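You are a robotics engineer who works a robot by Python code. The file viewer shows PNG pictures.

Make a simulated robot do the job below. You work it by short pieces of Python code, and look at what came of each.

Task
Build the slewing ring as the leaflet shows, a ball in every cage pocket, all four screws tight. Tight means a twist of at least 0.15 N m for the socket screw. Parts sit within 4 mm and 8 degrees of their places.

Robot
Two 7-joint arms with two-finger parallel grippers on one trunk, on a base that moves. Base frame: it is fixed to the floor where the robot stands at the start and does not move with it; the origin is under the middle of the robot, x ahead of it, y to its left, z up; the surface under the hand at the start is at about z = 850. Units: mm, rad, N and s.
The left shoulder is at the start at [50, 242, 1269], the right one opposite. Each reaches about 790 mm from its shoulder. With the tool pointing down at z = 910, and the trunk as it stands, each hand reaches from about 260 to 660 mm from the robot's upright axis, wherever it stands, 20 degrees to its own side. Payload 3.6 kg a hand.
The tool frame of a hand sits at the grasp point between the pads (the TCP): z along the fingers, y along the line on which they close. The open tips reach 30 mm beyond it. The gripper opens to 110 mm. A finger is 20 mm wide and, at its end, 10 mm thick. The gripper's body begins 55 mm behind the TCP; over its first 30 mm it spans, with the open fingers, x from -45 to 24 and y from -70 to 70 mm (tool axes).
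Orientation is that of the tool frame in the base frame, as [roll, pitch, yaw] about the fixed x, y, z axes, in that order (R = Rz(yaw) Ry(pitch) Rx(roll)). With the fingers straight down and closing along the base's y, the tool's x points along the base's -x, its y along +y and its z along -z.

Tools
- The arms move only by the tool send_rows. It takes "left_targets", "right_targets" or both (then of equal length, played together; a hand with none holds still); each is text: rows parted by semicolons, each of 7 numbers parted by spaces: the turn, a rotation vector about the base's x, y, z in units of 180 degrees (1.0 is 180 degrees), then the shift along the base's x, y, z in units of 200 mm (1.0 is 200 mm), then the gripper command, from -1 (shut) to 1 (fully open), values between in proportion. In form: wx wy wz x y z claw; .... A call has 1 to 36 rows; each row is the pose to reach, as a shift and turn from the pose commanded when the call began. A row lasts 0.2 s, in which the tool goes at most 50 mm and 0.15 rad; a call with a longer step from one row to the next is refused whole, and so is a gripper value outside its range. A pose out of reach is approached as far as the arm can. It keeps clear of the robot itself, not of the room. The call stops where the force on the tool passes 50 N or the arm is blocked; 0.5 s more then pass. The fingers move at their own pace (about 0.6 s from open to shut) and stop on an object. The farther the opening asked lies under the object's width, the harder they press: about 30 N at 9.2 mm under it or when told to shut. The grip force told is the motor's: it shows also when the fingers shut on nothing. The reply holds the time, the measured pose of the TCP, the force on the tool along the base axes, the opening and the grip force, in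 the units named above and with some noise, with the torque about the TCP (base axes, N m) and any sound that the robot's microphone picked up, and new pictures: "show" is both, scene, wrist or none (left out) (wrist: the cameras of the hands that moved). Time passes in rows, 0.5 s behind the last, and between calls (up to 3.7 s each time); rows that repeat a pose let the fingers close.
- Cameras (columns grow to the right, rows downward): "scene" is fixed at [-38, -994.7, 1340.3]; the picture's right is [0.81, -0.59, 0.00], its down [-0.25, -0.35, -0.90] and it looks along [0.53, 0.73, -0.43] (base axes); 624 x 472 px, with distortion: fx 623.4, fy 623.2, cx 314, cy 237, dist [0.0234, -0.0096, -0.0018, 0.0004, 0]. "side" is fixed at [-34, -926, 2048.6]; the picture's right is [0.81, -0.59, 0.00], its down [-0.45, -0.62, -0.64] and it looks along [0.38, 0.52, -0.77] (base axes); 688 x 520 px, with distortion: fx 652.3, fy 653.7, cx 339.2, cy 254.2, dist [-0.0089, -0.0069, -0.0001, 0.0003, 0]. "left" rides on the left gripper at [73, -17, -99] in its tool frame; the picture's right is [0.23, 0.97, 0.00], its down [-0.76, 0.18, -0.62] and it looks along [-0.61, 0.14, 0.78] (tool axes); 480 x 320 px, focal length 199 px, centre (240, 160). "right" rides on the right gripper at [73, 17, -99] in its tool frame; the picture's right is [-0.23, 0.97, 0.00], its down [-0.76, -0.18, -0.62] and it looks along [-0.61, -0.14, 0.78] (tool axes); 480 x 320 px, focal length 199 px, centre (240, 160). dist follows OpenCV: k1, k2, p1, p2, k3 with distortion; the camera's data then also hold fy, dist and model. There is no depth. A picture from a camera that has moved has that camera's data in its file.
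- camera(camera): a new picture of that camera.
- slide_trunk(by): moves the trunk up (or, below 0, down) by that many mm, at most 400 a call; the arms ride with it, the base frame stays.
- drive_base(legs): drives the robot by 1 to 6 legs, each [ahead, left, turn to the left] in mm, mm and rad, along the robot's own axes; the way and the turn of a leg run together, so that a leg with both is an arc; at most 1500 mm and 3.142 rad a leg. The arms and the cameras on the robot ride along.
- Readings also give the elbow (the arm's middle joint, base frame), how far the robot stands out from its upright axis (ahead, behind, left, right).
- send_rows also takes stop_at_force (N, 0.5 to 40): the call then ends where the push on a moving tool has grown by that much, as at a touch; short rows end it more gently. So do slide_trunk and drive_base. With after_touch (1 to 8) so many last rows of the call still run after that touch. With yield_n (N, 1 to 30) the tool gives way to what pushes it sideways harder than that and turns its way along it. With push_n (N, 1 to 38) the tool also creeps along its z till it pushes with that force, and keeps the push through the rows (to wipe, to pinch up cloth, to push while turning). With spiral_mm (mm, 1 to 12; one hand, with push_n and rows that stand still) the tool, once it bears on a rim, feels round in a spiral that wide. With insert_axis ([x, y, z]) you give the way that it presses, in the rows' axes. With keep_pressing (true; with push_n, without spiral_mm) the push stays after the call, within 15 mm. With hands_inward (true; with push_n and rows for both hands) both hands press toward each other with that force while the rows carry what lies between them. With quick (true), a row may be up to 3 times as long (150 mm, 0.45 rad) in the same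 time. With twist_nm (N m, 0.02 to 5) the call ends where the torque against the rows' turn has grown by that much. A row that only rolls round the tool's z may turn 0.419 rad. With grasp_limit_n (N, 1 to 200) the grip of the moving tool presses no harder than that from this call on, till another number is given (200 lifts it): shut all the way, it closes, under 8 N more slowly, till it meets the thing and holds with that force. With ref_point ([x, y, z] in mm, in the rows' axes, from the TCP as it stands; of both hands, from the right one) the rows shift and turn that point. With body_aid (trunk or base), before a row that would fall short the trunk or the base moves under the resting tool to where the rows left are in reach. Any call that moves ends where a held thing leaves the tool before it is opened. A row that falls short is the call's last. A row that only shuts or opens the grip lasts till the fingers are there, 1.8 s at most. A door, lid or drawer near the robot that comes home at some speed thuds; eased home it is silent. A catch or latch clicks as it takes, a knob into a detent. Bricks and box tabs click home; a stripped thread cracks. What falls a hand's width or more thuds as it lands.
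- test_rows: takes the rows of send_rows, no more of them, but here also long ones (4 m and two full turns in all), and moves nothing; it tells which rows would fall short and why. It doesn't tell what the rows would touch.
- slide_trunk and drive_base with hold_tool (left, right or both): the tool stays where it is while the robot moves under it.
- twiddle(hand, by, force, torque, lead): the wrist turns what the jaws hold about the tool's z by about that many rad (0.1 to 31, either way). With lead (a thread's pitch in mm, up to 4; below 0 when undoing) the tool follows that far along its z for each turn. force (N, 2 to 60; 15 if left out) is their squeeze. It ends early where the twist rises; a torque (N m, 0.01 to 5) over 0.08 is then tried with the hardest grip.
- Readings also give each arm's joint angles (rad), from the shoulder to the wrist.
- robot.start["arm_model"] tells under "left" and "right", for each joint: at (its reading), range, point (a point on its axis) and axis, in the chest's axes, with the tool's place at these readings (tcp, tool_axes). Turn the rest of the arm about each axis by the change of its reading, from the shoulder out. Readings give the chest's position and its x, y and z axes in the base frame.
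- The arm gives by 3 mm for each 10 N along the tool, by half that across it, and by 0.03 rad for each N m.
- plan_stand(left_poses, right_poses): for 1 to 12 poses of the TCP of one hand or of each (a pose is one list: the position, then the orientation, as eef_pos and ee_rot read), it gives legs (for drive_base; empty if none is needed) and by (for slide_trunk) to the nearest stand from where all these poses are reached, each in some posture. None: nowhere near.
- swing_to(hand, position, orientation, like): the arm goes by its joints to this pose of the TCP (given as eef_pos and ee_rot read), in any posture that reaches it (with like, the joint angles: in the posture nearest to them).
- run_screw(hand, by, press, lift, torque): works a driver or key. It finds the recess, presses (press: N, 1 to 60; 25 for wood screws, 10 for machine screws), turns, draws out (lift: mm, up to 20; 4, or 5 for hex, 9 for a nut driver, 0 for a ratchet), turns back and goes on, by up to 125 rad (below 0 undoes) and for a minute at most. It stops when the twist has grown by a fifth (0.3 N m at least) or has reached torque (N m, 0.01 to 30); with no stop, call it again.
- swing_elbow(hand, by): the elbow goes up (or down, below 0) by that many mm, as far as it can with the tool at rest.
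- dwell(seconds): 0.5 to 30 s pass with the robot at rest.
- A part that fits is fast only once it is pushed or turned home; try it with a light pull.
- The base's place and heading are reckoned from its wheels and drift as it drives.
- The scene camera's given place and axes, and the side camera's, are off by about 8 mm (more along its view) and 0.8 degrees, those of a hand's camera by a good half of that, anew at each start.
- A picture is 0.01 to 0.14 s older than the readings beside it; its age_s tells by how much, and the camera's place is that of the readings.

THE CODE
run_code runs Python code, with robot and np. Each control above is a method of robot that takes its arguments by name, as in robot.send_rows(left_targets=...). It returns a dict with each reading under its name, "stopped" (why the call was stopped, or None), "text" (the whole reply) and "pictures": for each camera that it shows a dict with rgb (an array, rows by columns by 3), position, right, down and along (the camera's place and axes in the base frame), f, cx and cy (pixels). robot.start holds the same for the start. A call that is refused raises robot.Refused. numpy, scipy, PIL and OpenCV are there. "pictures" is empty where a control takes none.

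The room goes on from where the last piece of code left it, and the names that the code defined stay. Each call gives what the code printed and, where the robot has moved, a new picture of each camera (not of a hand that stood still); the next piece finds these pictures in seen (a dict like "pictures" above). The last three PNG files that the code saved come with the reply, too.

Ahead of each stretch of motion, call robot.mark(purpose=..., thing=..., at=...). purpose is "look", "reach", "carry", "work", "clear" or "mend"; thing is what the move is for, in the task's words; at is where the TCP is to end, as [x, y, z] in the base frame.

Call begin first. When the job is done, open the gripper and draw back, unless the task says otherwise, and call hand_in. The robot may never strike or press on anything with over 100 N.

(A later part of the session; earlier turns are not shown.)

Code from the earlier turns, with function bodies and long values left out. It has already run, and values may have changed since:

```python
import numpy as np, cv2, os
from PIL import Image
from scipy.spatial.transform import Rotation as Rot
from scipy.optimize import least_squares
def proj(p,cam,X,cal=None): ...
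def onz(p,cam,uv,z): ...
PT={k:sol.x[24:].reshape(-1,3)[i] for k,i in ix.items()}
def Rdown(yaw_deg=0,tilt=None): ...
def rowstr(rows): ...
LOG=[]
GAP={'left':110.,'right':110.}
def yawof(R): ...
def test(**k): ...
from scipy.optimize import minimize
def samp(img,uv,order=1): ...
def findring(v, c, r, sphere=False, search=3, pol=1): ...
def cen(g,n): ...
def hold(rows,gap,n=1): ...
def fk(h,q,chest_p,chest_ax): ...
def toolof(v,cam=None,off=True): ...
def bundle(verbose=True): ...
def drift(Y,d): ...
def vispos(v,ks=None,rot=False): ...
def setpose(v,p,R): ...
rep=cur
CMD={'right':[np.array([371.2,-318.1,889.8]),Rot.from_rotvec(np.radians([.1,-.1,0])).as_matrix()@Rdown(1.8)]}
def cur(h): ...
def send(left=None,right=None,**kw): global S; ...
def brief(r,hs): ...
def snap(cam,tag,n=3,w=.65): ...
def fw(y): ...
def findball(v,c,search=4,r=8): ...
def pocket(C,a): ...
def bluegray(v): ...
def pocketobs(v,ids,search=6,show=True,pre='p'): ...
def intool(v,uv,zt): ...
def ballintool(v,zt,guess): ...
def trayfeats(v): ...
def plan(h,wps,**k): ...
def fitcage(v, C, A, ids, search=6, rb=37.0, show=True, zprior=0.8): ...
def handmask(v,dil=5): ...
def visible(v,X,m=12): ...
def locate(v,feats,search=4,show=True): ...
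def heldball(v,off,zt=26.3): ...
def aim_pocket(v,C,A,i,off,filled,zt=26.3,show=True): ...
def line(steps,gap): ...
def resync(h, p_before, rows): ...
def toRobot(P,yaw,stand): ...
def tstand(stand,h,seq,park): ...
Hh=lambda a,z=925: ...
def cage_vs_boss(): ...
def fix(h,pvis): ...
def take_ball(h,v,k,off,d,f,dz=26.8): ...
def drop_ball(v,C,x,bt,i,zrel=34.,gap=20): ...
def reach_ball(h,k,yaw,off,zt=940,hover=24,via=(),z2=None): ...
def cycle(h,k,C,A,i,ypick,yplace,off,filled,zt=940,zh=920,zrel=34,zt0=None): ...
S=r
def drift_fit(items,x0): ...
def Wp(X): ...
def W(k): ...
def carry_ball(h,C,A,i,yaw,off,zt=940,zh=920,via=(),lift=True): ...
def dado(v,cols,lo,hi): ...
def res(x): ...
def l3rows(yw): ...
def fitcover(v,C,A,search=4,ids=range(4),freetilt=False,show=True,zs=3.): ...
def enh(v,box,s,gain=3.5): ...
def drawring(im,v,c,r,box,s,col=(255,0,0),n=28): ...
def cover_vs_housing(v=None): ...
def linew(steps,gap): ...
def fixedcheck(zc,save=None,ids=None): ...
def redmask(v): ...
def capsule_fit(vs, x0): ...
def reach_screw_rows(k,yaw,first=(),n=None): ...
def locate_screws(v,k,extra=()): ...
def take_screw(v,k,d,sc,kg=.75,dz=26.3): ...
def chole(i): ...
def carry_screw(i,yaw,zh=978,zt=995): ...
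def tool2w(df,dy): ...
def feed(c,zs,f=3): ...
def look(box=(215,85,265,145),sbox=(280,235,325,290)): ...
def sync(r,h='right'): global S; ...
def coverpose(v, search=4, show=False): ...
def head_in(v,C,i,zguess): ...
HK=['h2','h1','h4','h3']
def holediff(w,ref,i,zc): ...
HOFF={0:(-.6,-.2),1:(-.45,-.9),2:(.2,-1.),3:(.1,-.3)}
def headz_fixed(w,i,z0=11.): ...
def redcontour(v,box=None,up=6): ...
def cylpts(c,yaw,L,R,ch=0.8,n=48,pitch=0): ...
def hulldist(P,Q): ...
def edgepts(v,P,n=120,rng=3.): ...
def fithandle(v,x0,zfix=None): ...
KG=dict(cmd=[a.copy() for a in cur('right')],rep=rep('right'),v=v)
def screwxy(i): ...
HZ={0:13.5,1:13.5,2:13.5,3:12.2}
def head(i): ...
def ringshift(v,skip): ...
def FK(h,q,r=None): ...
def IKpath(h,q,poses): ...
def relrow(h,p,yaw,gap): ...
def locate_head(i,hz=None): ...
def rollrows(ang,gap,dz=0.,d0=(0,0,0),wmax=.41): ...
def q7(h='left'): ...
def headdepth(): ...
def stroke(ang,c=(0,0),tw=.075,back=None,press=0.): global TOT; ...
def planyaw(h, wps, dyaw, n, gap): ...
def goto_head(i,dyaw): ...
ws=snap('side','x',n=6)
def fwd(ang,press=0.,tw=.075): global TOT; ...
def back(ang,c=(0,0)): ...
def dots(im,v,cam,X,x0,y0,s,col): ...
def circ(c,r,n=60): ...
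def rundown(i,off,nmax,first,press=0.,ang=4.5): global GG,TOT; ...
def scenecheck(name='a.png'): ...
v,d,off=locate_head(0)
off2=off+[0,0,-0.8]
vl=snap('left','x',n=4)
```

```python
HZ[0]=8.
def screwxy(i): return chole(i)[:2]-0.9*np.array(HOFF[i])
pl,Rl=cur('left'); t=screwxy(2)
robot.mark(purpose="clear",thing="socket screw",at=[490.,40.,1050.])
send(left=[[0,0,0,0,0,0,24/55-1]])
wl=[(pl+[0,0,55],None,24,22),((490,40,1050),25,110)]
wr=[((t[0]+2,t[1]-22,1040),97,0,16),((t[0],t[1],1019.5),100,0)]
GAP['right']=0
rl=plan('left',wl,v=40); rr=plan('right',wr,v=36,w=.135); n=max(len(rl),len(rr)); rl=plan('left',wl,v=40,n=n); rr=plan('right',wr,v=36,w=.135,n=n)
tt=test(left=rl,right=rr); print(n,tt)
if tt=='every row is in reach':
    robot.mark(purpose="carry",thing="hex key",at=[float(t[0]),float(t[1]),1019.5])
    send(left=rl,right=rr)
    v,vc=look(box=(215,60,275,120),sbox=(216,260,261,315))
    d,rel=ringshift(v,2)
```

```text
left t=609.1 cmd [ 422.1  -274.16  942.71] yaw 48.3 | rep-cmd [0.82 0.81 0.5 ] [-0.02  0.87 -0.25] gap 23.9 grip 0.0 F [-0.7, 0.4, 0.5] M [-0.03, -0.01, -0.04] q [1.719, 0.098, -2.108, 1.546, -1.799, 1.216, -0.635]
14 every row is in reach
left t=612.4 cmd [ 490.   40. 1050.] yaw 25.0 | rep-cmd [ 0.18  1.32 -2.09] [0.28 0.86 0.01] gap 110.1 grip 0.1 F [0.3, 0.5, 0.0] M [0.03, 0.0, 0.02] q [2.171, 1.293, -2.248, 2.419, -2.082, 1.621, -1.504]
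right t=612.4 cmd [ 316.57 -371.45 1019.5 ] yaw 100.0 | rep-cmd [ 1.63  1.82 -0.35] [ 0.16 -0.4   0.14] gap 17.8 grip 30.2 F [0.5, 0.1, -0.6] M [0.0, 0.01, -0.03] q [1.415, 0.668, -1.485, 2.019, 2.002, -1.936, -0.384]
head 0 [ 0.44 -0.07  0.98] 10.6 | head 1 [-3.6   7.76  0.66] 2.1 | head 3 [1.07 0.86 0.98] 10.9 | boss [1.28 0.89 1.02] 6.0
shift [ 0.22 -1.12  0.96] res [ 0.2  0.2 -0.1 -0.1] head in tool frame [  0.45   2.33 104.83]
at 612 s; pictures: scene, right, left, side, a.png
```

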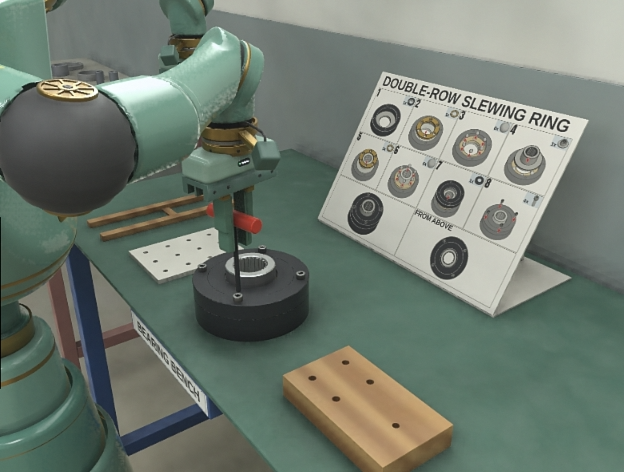

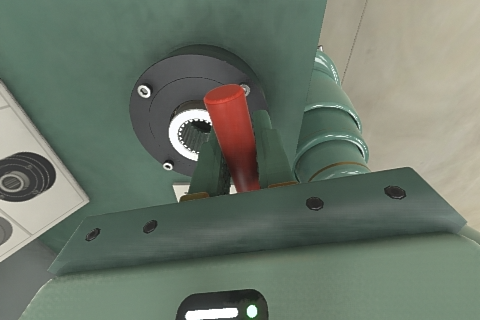

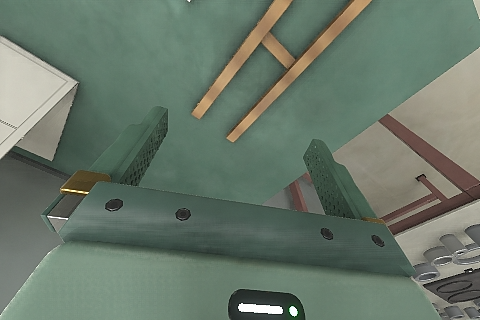

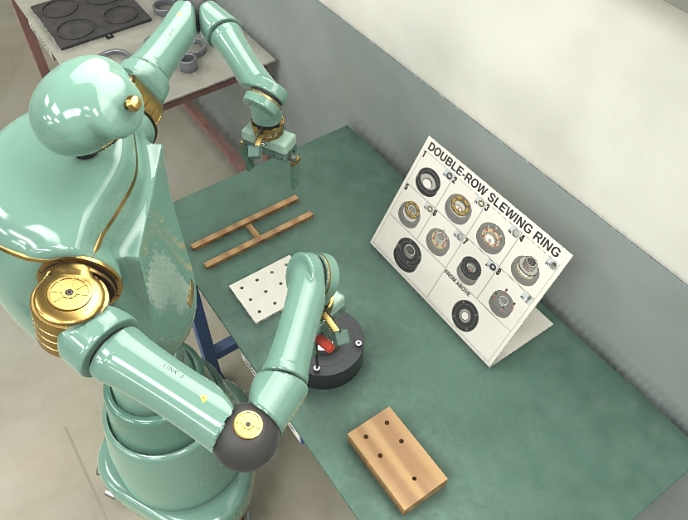

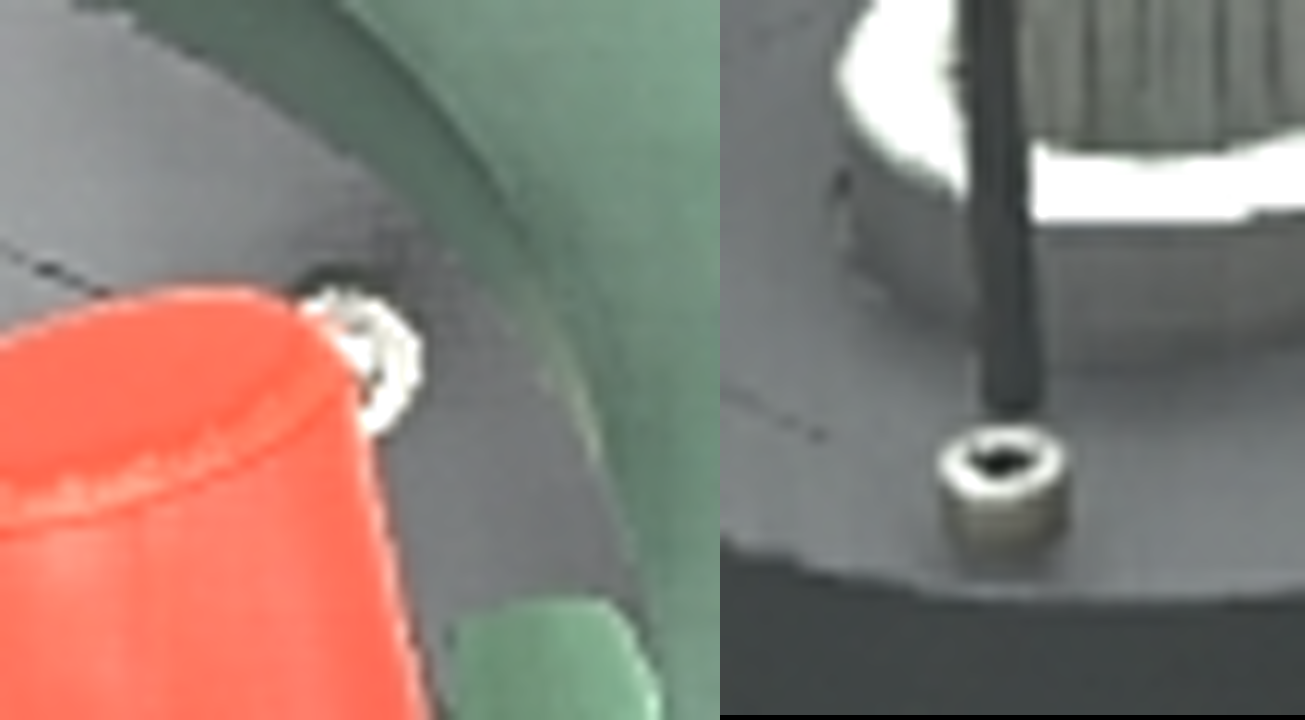

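```python
def fithandle2(v,x0=(0,0,-9,0,0)):
    p,R=v['tool']
    def pts(y):
        P=cylpts(np.zeros(3),0,41.5,8.97); Rr=Rot.from_euler('yz',[y[3],y[4]],degrees=True).as_matrix()
        return proj(v,'right',p+(P@Rr.T+y[:3])@R.T)
    x=np.array(x0,float)
    for it in range(3):
        E=edgepts(v,pts(x),n=200); E=E[E[:,1]<183]; E=E[~((E[:,0]>248)&(E[:,1]>125))]
        o=least_squares(lambda y:np.r_[hulldist(pts(y),E)/.25,y[1]/.3,y[4]/.3],x,loss='cauchy'); x=o.x
    cov=np.linalg.inv(o.jac.T@o.jac)
    print(len(E),'x,y,z,pitch,yaw',np.round(x,2),'+-',np.round(np.sqrt(np.diag(cov)),2)); return x
fithandle2(KG['v']); vr=snap('right','k',n=10,w=0); fithandle2(vr)
def shaftline(vc,X0,z0,z1):
    g=vc['f32'].mean(2).astype(np.float32); out=[]
    for z in np.arange(z0,z1,1.5):
        u=proj(vc,'scene',np.r_[X0[:2],z]); ts=np.arange(-6,6.01,.1); pr=samp(g,u+ts[:,None]*[1,0])
        dg=np.gradient(pr); m=np.argmin(np.convolve(pr,np.ones(35)/35,'same')[25:-25])+25
        l=np.argmin(dg[max(m-35,0):m])+max(m-35,0); r_=np.argmax(dg[m:m+35])+m
        def cen(k): w=np.abs(dg[max(k-9,0):k+10]); return (ts[max(k-9,0):k+10]*w).sum()/w.sum()
        out.append((z,(cen(l)+cen(r_))/2,cen(r_)-cen(l)))
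    return np.array(out)
vc=snap('scene','k',n=12)
Xm=PT[HK[2]]; o=shaftline(vc,Xm,924,1000); print(np.round(o[::2],2))
print(vr['tool'][0],np.degrees(vr['tool'][1][:2,2]))
Image.fromarray(enh(vc,(195,185,275,310),8,1.6)).save('a.png')
```

```text
111 x,y,z,pitch,yaw [ 0.11  0.1  -8.16  1.99 -0.03] +- [0.07 0.11 0.41 0.67 0.18]
109 x,y,z,pitch,yaw [  0.48   0.46 -10.54   1.83  -0.06] +- [0.08 0.11 0.41 0.68 0.18]
[[924.     1.08   5.01]
 [927.     1.18   4.91]
 [930.     1.12   4.9 ]
 [933.     0.94   3.93]
 [936.     0.99   4.13]
 [939.     0.79   4.91]
 [942.     0.88   5.18]
 [945.     0.93   5.23]
 [948.     1.12   5.05]
 [951.     1.06   5.19]
 [954.     0.38   4.82]
 [957.     0.44   5.24]
 [960.     0.63   4.94]
 [963.     0.63   5.15]
 [966.     0.77   4.93]
 [969.     1.03   5.1 ]
 [972.     0.94   5.01]
 [975.     0.99   5.  ]
 [978.     0.78   4.25]
 [981.     1.46   2.95]
 [984.     1.59   2.91]
 [987.     1.74   2.94]
 [990.     1.8    2.72]
 [993.     1.53   2.06]
 [996.     1.53   2.45]
 [999.     1.34   3.02]]
[ 318.2  -369.63 1019.15] [0.2  0.08]
at 612 s; pictures: a.png
```

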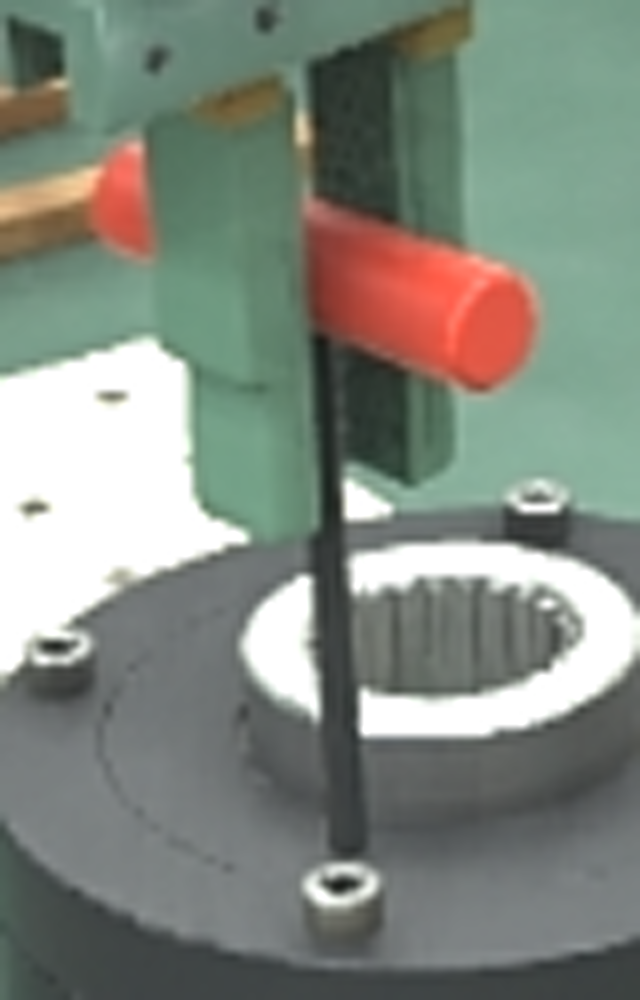

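```python
send(right=line([(-1.3,-.5,-1.2),(-2.0,-.8,-2)],0))
v,vc=look(box=(215,60,275,120),sbox=(216,260,261,315)); d,rel=ringshift(v,2)
h=head(2); robot.mark(purpose="work",thing="socket screw",at=[float(h[0]),float(h[1]),1006.])
t0=S['clock']
r=robot.run_screw(hand='right',by=6.3,press=10,lift=5,torque=0.4)
sync(r); print('took',r['clock']-t0,'stopped',r['stopped'])
vc=scenecheck('b.png')
```

```text
right t=613.2 cmd [ 314.57 -372.25 1017.5 ] yaw 100.0 | rep-cmd [ 0.95  1.13 -0.96] [ 0.17 -0.25  0.07] gap 17.8 grip 30.1 F [0.0, -0.1, -0.3] M [-0.03, 0.0, 0.02] q [1.412, 0.675, -1.484, 2.025, 1.997, -1.934, -0.387]
head 0 [ 1.6  -0.92  0.97] 10.8 | head 1 [-0.51  9.18  0.77] 2.6 | head 3 [ 2.59 -0.12  0.97] 11.2 | boss [ 0.97 -0.01  0.98] 6.0
shift [ 1.72 -0.45  1.69] res [ 0.1  0.3 -0.1 -0.1] head in tool frame [ -0.13   0.88 102.96]
clock: 675.9
right_eef_pos: [317.5, -372.8, 1008.6]
right_ee_rot: [-3.138, -0.021, -2.11]
right_wrist_force: [-1.4, 0.2, 0.2]
right_mean force: [0.12, -0.05, -0.24]
right_moment: [0.01, 0.0, 0.14]
right_finger_gap: 17.8
right_grasp_force: 30.4
right_joint angles: [1.55, 0.658, -1.679, 2.012, 1.962, -1.77, 0.281]
right_elbow: [93.5, -543.5, 1238.0]
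turned: 0.0
stopped: the bit has found no recess
pos [ 315.26 -371.38 1008.73] yaw 59.1 tilt [-0.38 -1.  ]
took 62.69999999999993 stopped the bit has found no recess
at 676 s; pictures: scene, right, side, a.png, b.png
```

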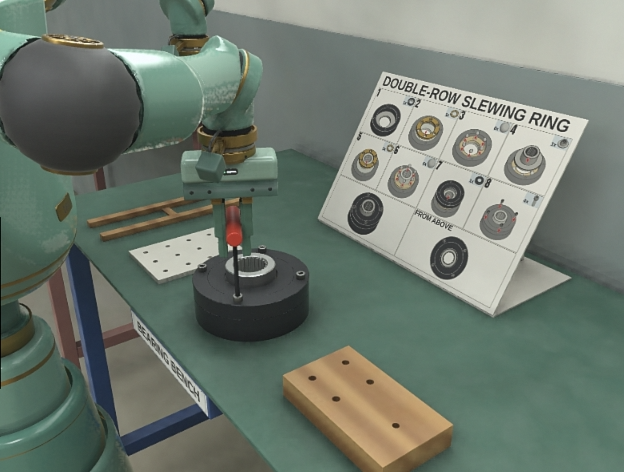

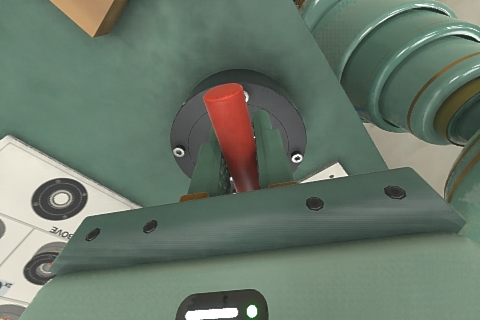

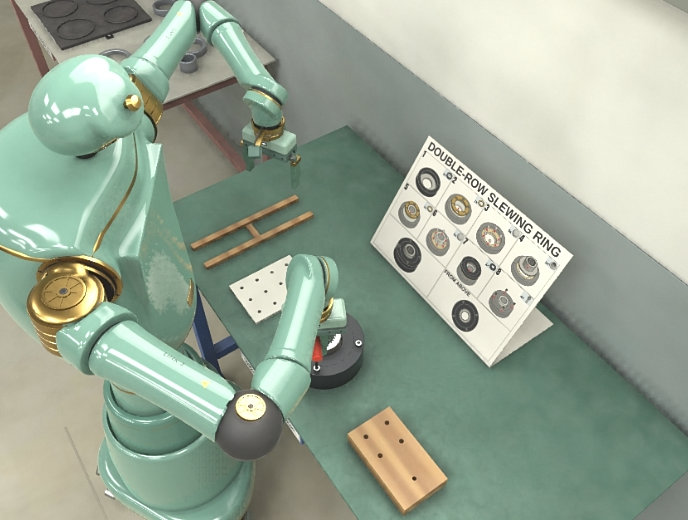

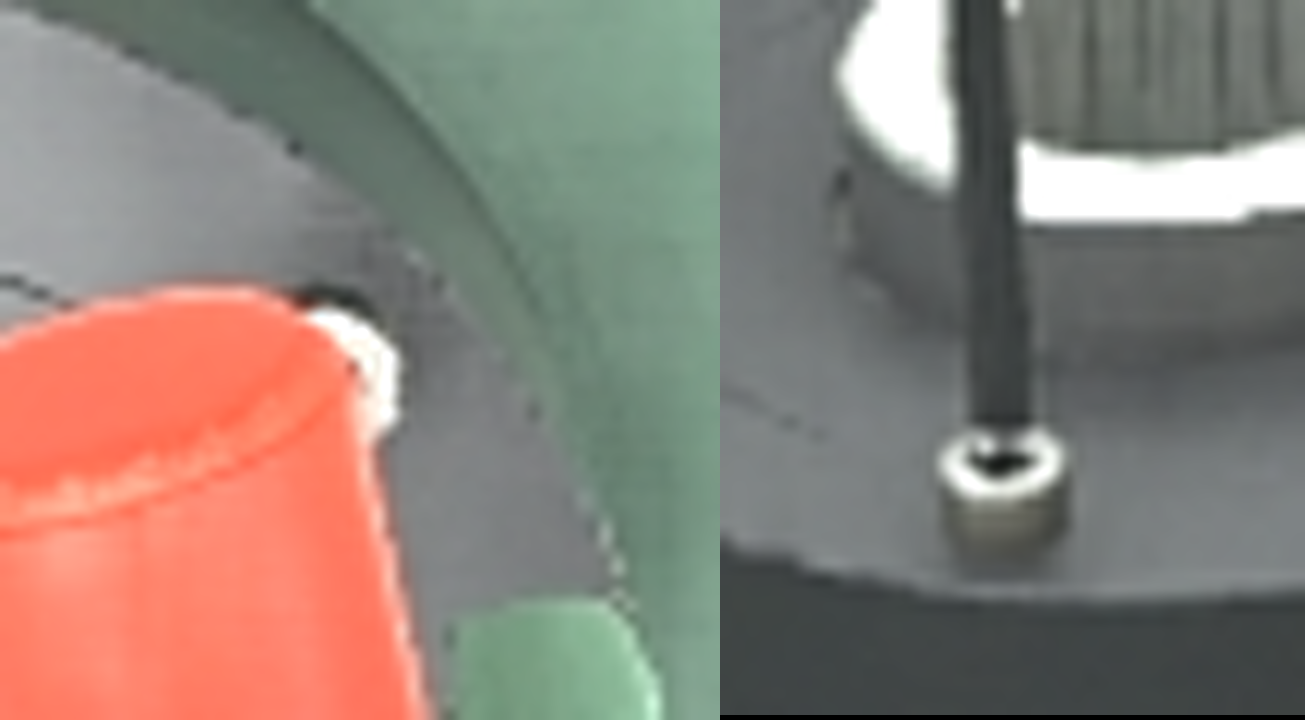

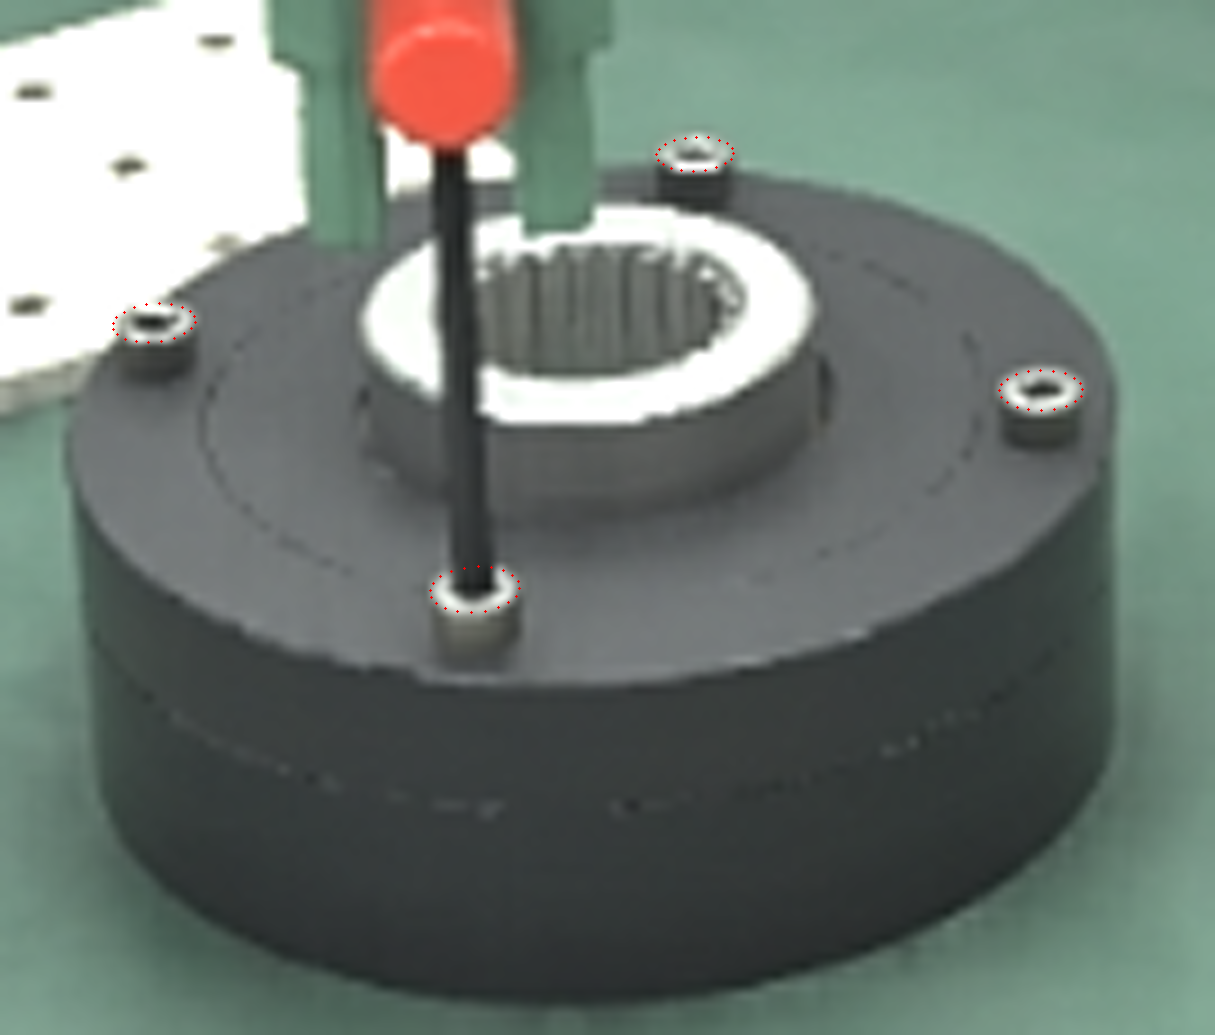

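```python
def twistrows(step,n,ax=None):
    ax=rep('right')[1][:,2] if ax is None else ax
    return [list(ax*step*(k+1)/np.pi)+[0,0,0,-1] for k in range(n)]
GAP['right']=0
y0=yawof(rep('right')[1]); z0=rep('right')[0][2]
r=robot.send_rows(right_targets=rowstr(twistrows(.03,30)),twist_nm=.24,push_n=5)
sync(r); print(r['stopped'],'turned deg',y0-yawof(rep('right')[1]),'dz',rep('right')[0][2]-z0)
vc=scenecheck('b.png')
```

```text
clock: 677.0
right_eef_pos: [317.8, -372.7, 1008.6]
right_ee_rot: [-3.139, -0.02, -2.146]
right_wrist_force: [-0.4, 0.7, 0.9]
right_moment: [0.0, 0.05, 0.07]
right_finger_gap: 17.8
right_grasp_force: 29.9
right_joint angles: [1.557, 0.654, -1.686, 2.009, 1.967, -1.768, 0.316]
right_elbow: [93.5, -542.9, 1238.1]
right joints allow a turn about the tool's z of: [2.793, -3.491]
stopped in row 3 (right hand): the torque grew by the amount asked; the commanded pose is now the measured one
pos [ 315.22 -371.36 1009.23] yaw 56.9 tilt [-0.64 -1.08]
stopped in row 3 (right hand): the torque grew by the amount asked; the commanded pose is now the measured one turned deg 2.1666369551403832 dz 0.5021065593407457
at 677 s; pictures: scene, side, b.png
```

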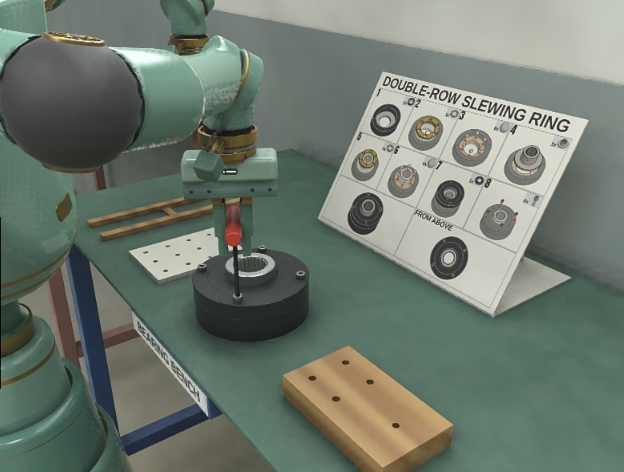

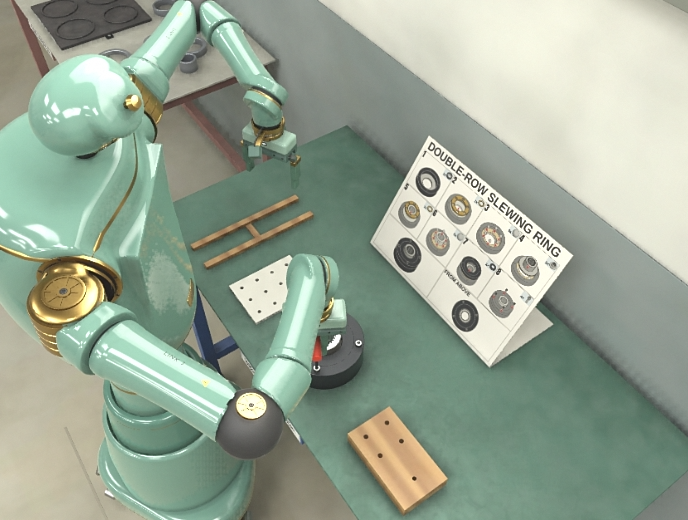

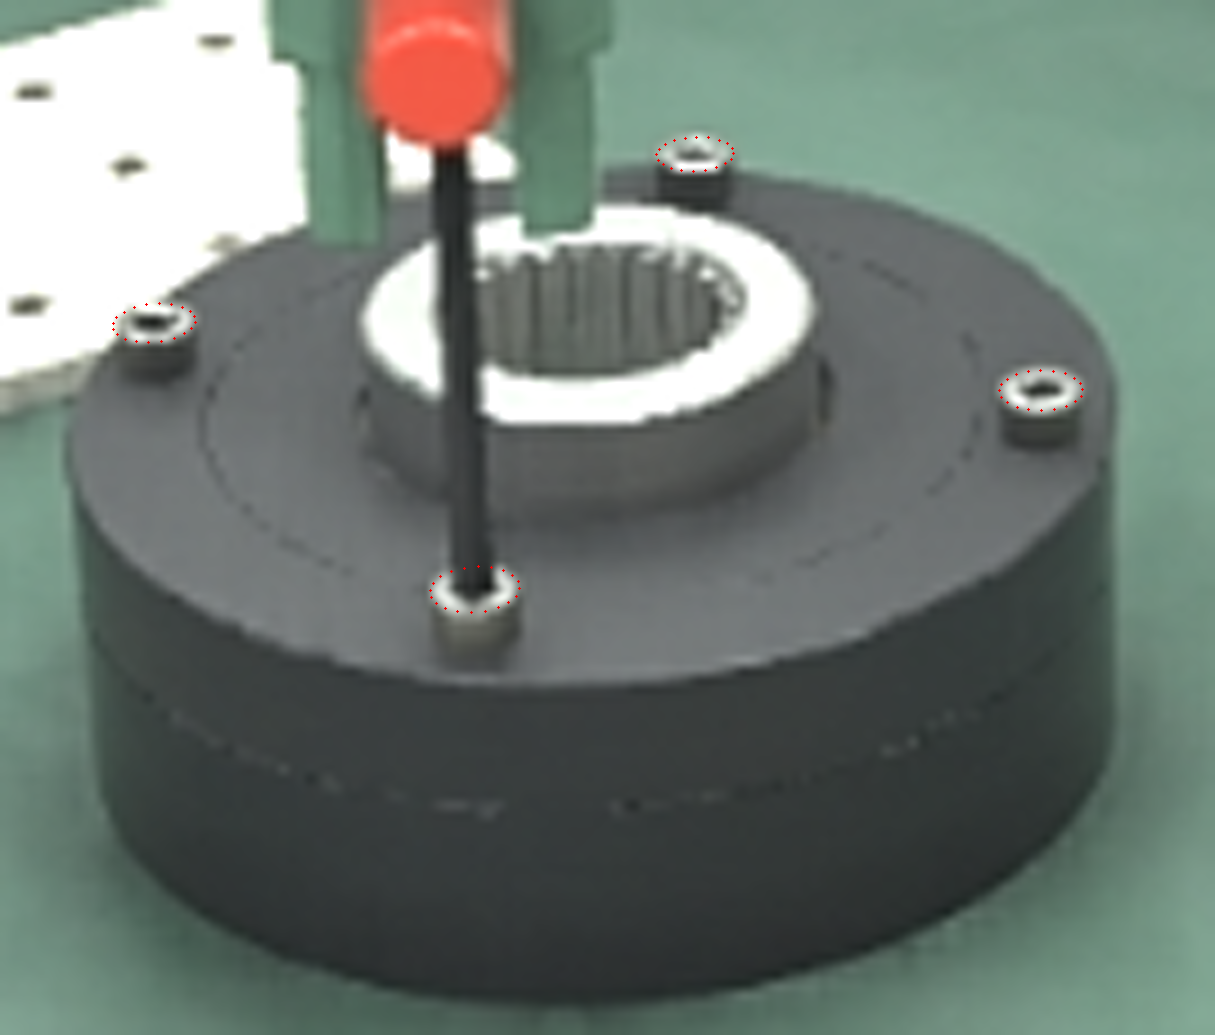

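```python
def headintool(v,zt,x0=(0,0),show=True):
    p,R=v['tool']; f=v['f32']; G=np.ascontiguousarray(f[...,2].astype(np.float32)); RED=np.ascontiguousarray((f[...,0]-f[...,1]).astype(np.float32))
    a=np.linspace(0,2*np.pi,48,endpoint=False)
    def ring(y,r=6.35): return proj(v,'right',p+np.c_[y[0]+r*np.cos(a),y[1]+r*np.sin(a),zt+0*a]@R.T)
    def score(y):
        i,o=ring(y,5.5),ring(y,7.2); ok=(samp(RED,ring(y,5.2))<25)&(samp(RED,ring(y,7.6))<25)
        d=(samp(G,i)-samp(G,o))[ok]; return -np.sum(np.sign(d)*np.sqrt(np.abs(d)))/max(ok.sum(),14)
    best=min((score((x0[0]+i,x0[1]+j)),x0[0]+i,x0[1]+j) for i in np.arange(-4,4.1,.25) for j in np.arange(-4,4.1,.25))
    y=minimize(score,best[1:],method='Nelder-Mead',options=dict(initial_simplex=np.array(best[1:])+np.array([[0,0],[.2,0],[0,.2]]),xatol=.02,fatol=.01)).x
    print('head in tool x %.2f y %.2f at z %.1f score %.1f'%(y[0],y[1],zt,-score(y)))
    im=enh(v,(225,72,265,112),15,1.0)
    for q in ring(y): cv2.circle(im,(int((q[0]-225)*15),int((q[1]-72)*15)),2,(0,0,255),-1)
    if show: Image.fromarray(im).save('c.png')
    return y
vr=snap('right','insock',n=10,w=0); d,rel=ringshift(vr,2)
REF=headintool(vr,rel[2]); ZIN=rel[2]
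fithandle2(vr)
headintool(v,102.96,show=False)
vc=snap('scene','k',n=12); o=shaftline(vc,PT[HK[2]],920,1000); print(np.round(o[::4],2)); print(np.polyfit(o[:,0]-915,o[:,1],1))
```

```text
head 1 [ 0.67 -0.66  0.98] 11.4 | head 3 [ 1.26 -1.2   1.  ] 9.7 | boss [ 0.49 -0.63  1.  ] 0.4
shift [ 1.1  -0.53  1.21] res [ 0.1 -0.2 -0.1  0.3] head in tool frame [-2.6   0.12 95.14]
head in tool x -2.93 y 0.19 at z 95.1 score 11.1
110 x,y,z,pitch,yaw [ 0.67  0.19 -9.69  0.98 -0.1 ] +- [0.07 0.11 0.4  0.67 0.18]
head in tool x -0.48 y 0.51 at z 103.0 score 8.9
[[920.    -0.1    4.87]
 [926.    -0.34   4.1 ]
 [932.     0.96   2.  ]
 [938.    -0.27   4.98]
 [944.    -0.11   4.96]
 [950.    -0.21   4.27]
 [956.     0.02   3.95]
 [962.    -0.27   4.9 ]
 [968.     0.25   4.21]
 [974.     0.08   4.78]
 [980.     0.27   4.99]
 [986.     0.15   4.14]
 [992.     4.44   1.12]
 [998.     2.97   2.42]]
[ 0.03 -0.96]
at 677 s; pictures: c.png
```

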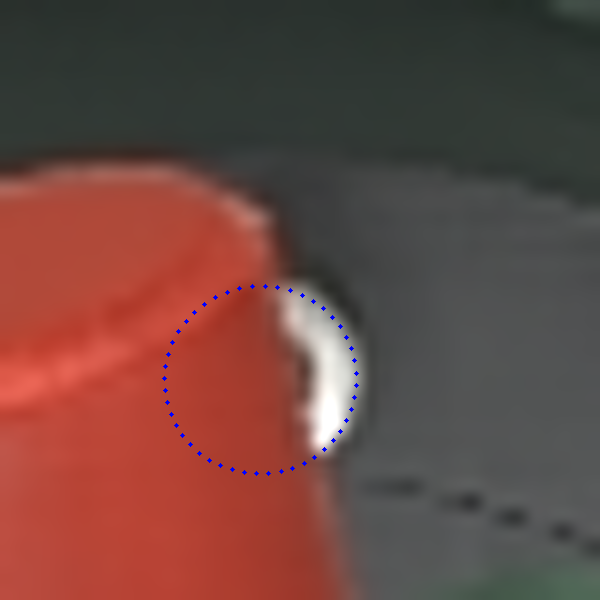

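```python
TIP=np.array([-2.5,0.2,96.])
p,R=cur('right'); LEAN=Rot.from_euler('y',1.35,degrees=True).as_matrix()
def Rkey(yaw): return Rdown(yaw)@LEAN
print(np.degrees(Rkey(56.9)[:2,2]),np.degrees(R[:2,2]))
CMD['right']=[np.r_[screwxy(2)-(R@TIP)[:2],1009.3],R]; print(CMD['right'][0]-p)
def key_to(i,yaw=145,zt=1031,zh=1016.):
    p,R=cur('right'); Rn=Rkey(yaw); t=screwxy(i)-(Rn@TIP)[:2]
    robot.mark(purpose="clear",thing="hex key",at=[float(p[0]),float(p[1]),float(p[2]+10)])
    ub=-R[:,2]*.02/np.pi
    r=send(right=[[*ub,0,0,0,-1],[*ub,0,0,2/200,-1],[*ub,0,0,5/200,-1],[*ub,0,0,9/200,-1]],stop_at_force=12)
    assert not r['stopped']
    p,R=cur('right')
    robot.mark(purpose="carry",thing="hex key",at=[float(t[0]),float(t[1]),zh])
    rows=plan('right',[(np.r_[p[:2],zt],None,0,8),(np.r_[t,zt],Rn,0,8),(np.r_[t,zh],Rn,0)],v=26,w=.135)
    tt=test(right=rows); assert tt=='every row is in reach',tt
    send(right=rows)
SB={0:(240,207,285,262),1:(180,230,225,285),2:(216,260,261,315),3:(279,237,324,292)}
def keylook(i):
    v,vc=look(box=(215,60,275,120),sbox=SB[i]); d,rel=ringshift(v,i); y=headintool(v,rel[2])
    o=shaftline(vc,PT[HK[i]],925,975); o=o[(o[:,2]>3.7)&(o[:,2]<5.6)]
    w=np.ones(len(o))
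    for _ in range(5): pf=np.polyfit(o[:,0]-915,o[:,1],1,w=w); w=1/np.maximum(abs(np.polyval(pf,o[:,0]-915)-o[:,1]),.12)**.5
    X=np.r_[PT[HK[i]][:2],PT[HK[i]][2]+30.3]; uv,xx,s=findring(vc,X,3.2,False,2.5,pol=1)
    print('scene: shaft px at head %.2f (n %d), lean %.2f deg, head px'%(pf[1],len(o),np.degrees(pf[0]*1.4)),xx,round(s,1))
    return v,vc,rel,y
key_to(0)
v,vc,rel,y=keylook(0)
```

```text
[-0.74 -1.13] [-0.64 -1.08]
[ 1.23 -0.48  0.07]
right t=678.2 cmd [ 316.45 -371.84 1018.3 ] yaw 58.1 | rep-cmd [ 0.1   1.57 -1.13] [-0.06 -0.11 -0.09] gap 17.8 grip 30.8 F [-0.2, 0.7, -0.4] M [0.02, -0.02, -0.03] q [1.576, 0.654, -1.679, 2.014, 1.993, -1.78, 0.305]
right t=681.4 cmd [ 422.34 -273.31 1016.  ] yaw 145.0 | rep-cmd [-1.07 -0.59 -1.33] [ 0.3  -0.14  0.05] gap 17.8 grip 30.0 F [0.4, 0.3, -0.7] M [-0.01, -0.01, 0.03] q [1.4, 0.215, -1.466, 1.642, 1.96, -1.991, -1.075]
head 1 [-0.82  0.34  1.  ] 8.7 | head 2 [-1.43  1.5   0.95] 10.9 | boss [-0.46  1.4   1.  ] 9.5
shift [ 1.01 -1.33  0.86] res [ 0.3  0.4  0.1 -0.1 -0.3 -0. ] head in tool frame [ -3.59  -1.12 100.21]
head in tool x -3.59 y -0.37 at z 100.2 score 8.2
scene: shaft px at head 0.43 (n 34), lean -0.34 deg, head px [-0.09 -0.37  1.06] 5.8
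at 681 s; pictures: scene, right, side, a.png, c.png
```

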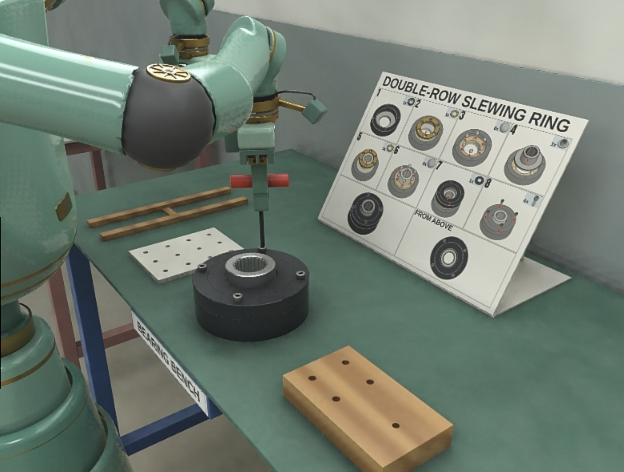

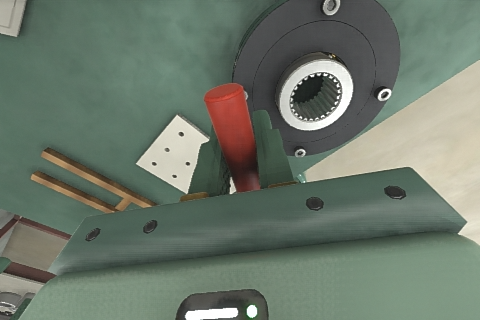

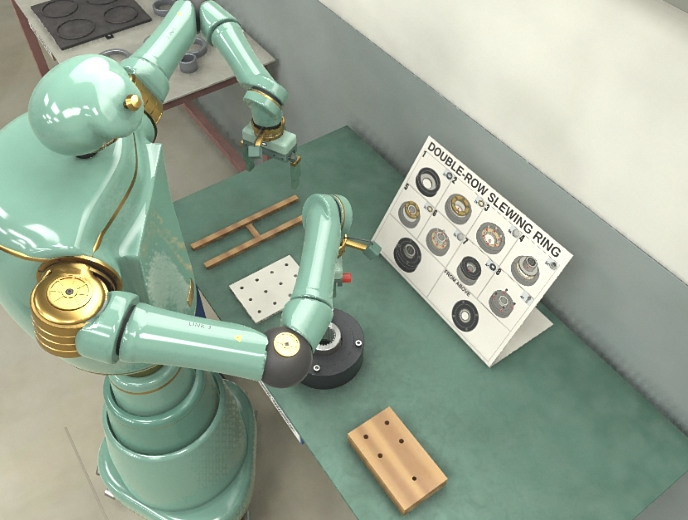

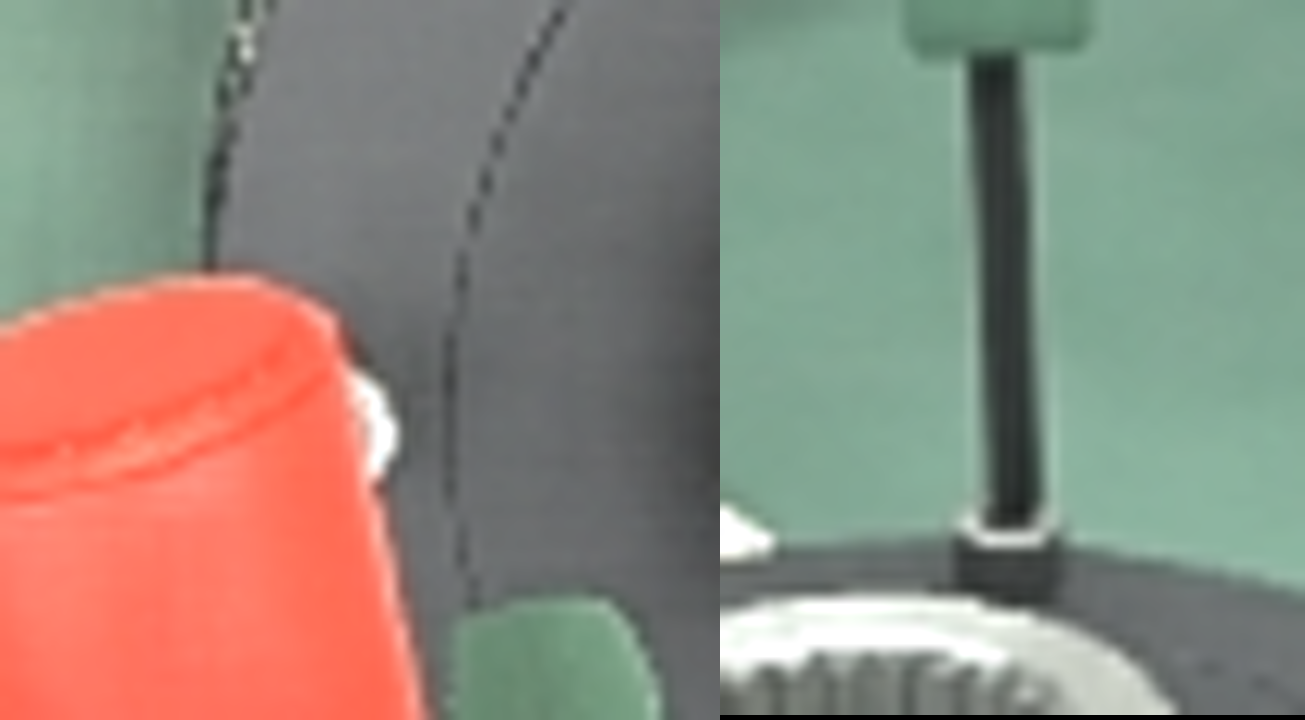

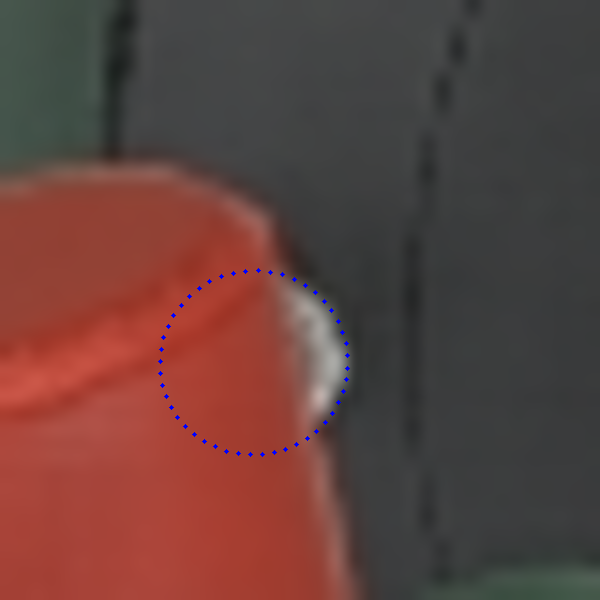

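```python
def shift_tool(dx,dy,dz=0.):
    R=cur('right')[1]; c=R[:,0]*dx+R[:,1]*dy
    send(right=line([(c[0],c[1],dz)],0))
def keyturn(step,n,tw,push,still=0):
    c0=[a.copy() for a in cur('right')]; p0,R0=rep('right')
    rows=[[0,0,0,0,0,0,-1]]*still+twistrows(step,n,np.array([0,0,-1.]))
    global S
    r=robot.send_rows(right_targets=rowstr(rows),twist_nm=tw,push_n=push); S=r; LOG.append(r)
    p1,R1=rep('right'); a=Rot.from_matrix(R1@R0.T).as_rotvec()[2]
    CMD['right']=[np.r_[c0[0][:2],p1[2]+.7],Rot.from_rotvec([0,0,a]).as_matrix()@c0[1]]
    print('t',r['clock'],'turned %.1f deg'%np.degrees(-a),'z %.1f -> %.1f'%(p0[2],p1[2]),r['right_eef_pos'],'F',r['right_wrist_force'],'M',r['right_moment'],'gap',r['right_finger_gap'],'|',r['stopped'],[l for l in r['text'].split('\n') if 'sound' in l or 'hear' in l])
    return r
shift_tool(-.75,-.7)
v,vc,rel,y=keylook(0)
h=head(0); robot.mark(purpose="work",thing="socket screw",at=[float(h[0]),float(h[1]),1009.])
r=keyturn(.05,32,.12,5,still=2)
vc=scenecheck('b.png')
```

```text
right t=681.8 cmd [ 422.12 -272.31 1016.  ] yaw 145.0 | rep-cmd [-0.6  -0.46 -1.39] [ 0.3  -0.21  0.02] gap 17.8 grip 29.9 F [1.0, 0.6, -1.6] M [-0.02, 0.02, -0.01] q [1.401, 0.211, -1.468, 1.642, 1.962, -1.991, -1.072]
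head 1 [-0.7  -0.2   0.99] 9.0 | head 2 [-1.49  0.87  0.98] 10.9 | boss [-0.61  0.92  1.  ] 9.6
shift [ 0.73 -1.01  1.24] res [ 0.2  0.4  0.1 -0.1 -0.2 -0.1] head in tool frame [ -2.81   0.09 100.55]
head in tool x -2.68 y 0.69 at z 100.5 score 9.4
scene: shaft px at head 0.12 (n 34), lean -0.33 deg, head px [-0.06 -0.4   1.09] 5.5
t 683.9 turned 12.1 deg z 1014.6 -> 1008.4 [422.4, -273.3, 1007.2] F [-0.5, -0.1, 2.2] M [0.02, 0.1, 0.0] gap 17.8 | stopped in row 8 (right hand): the torque grew by the amount asked; the commanded pose is now the measured one []
at 684 s; pictures: scene, right, side, a.png, c.png, b.png
```

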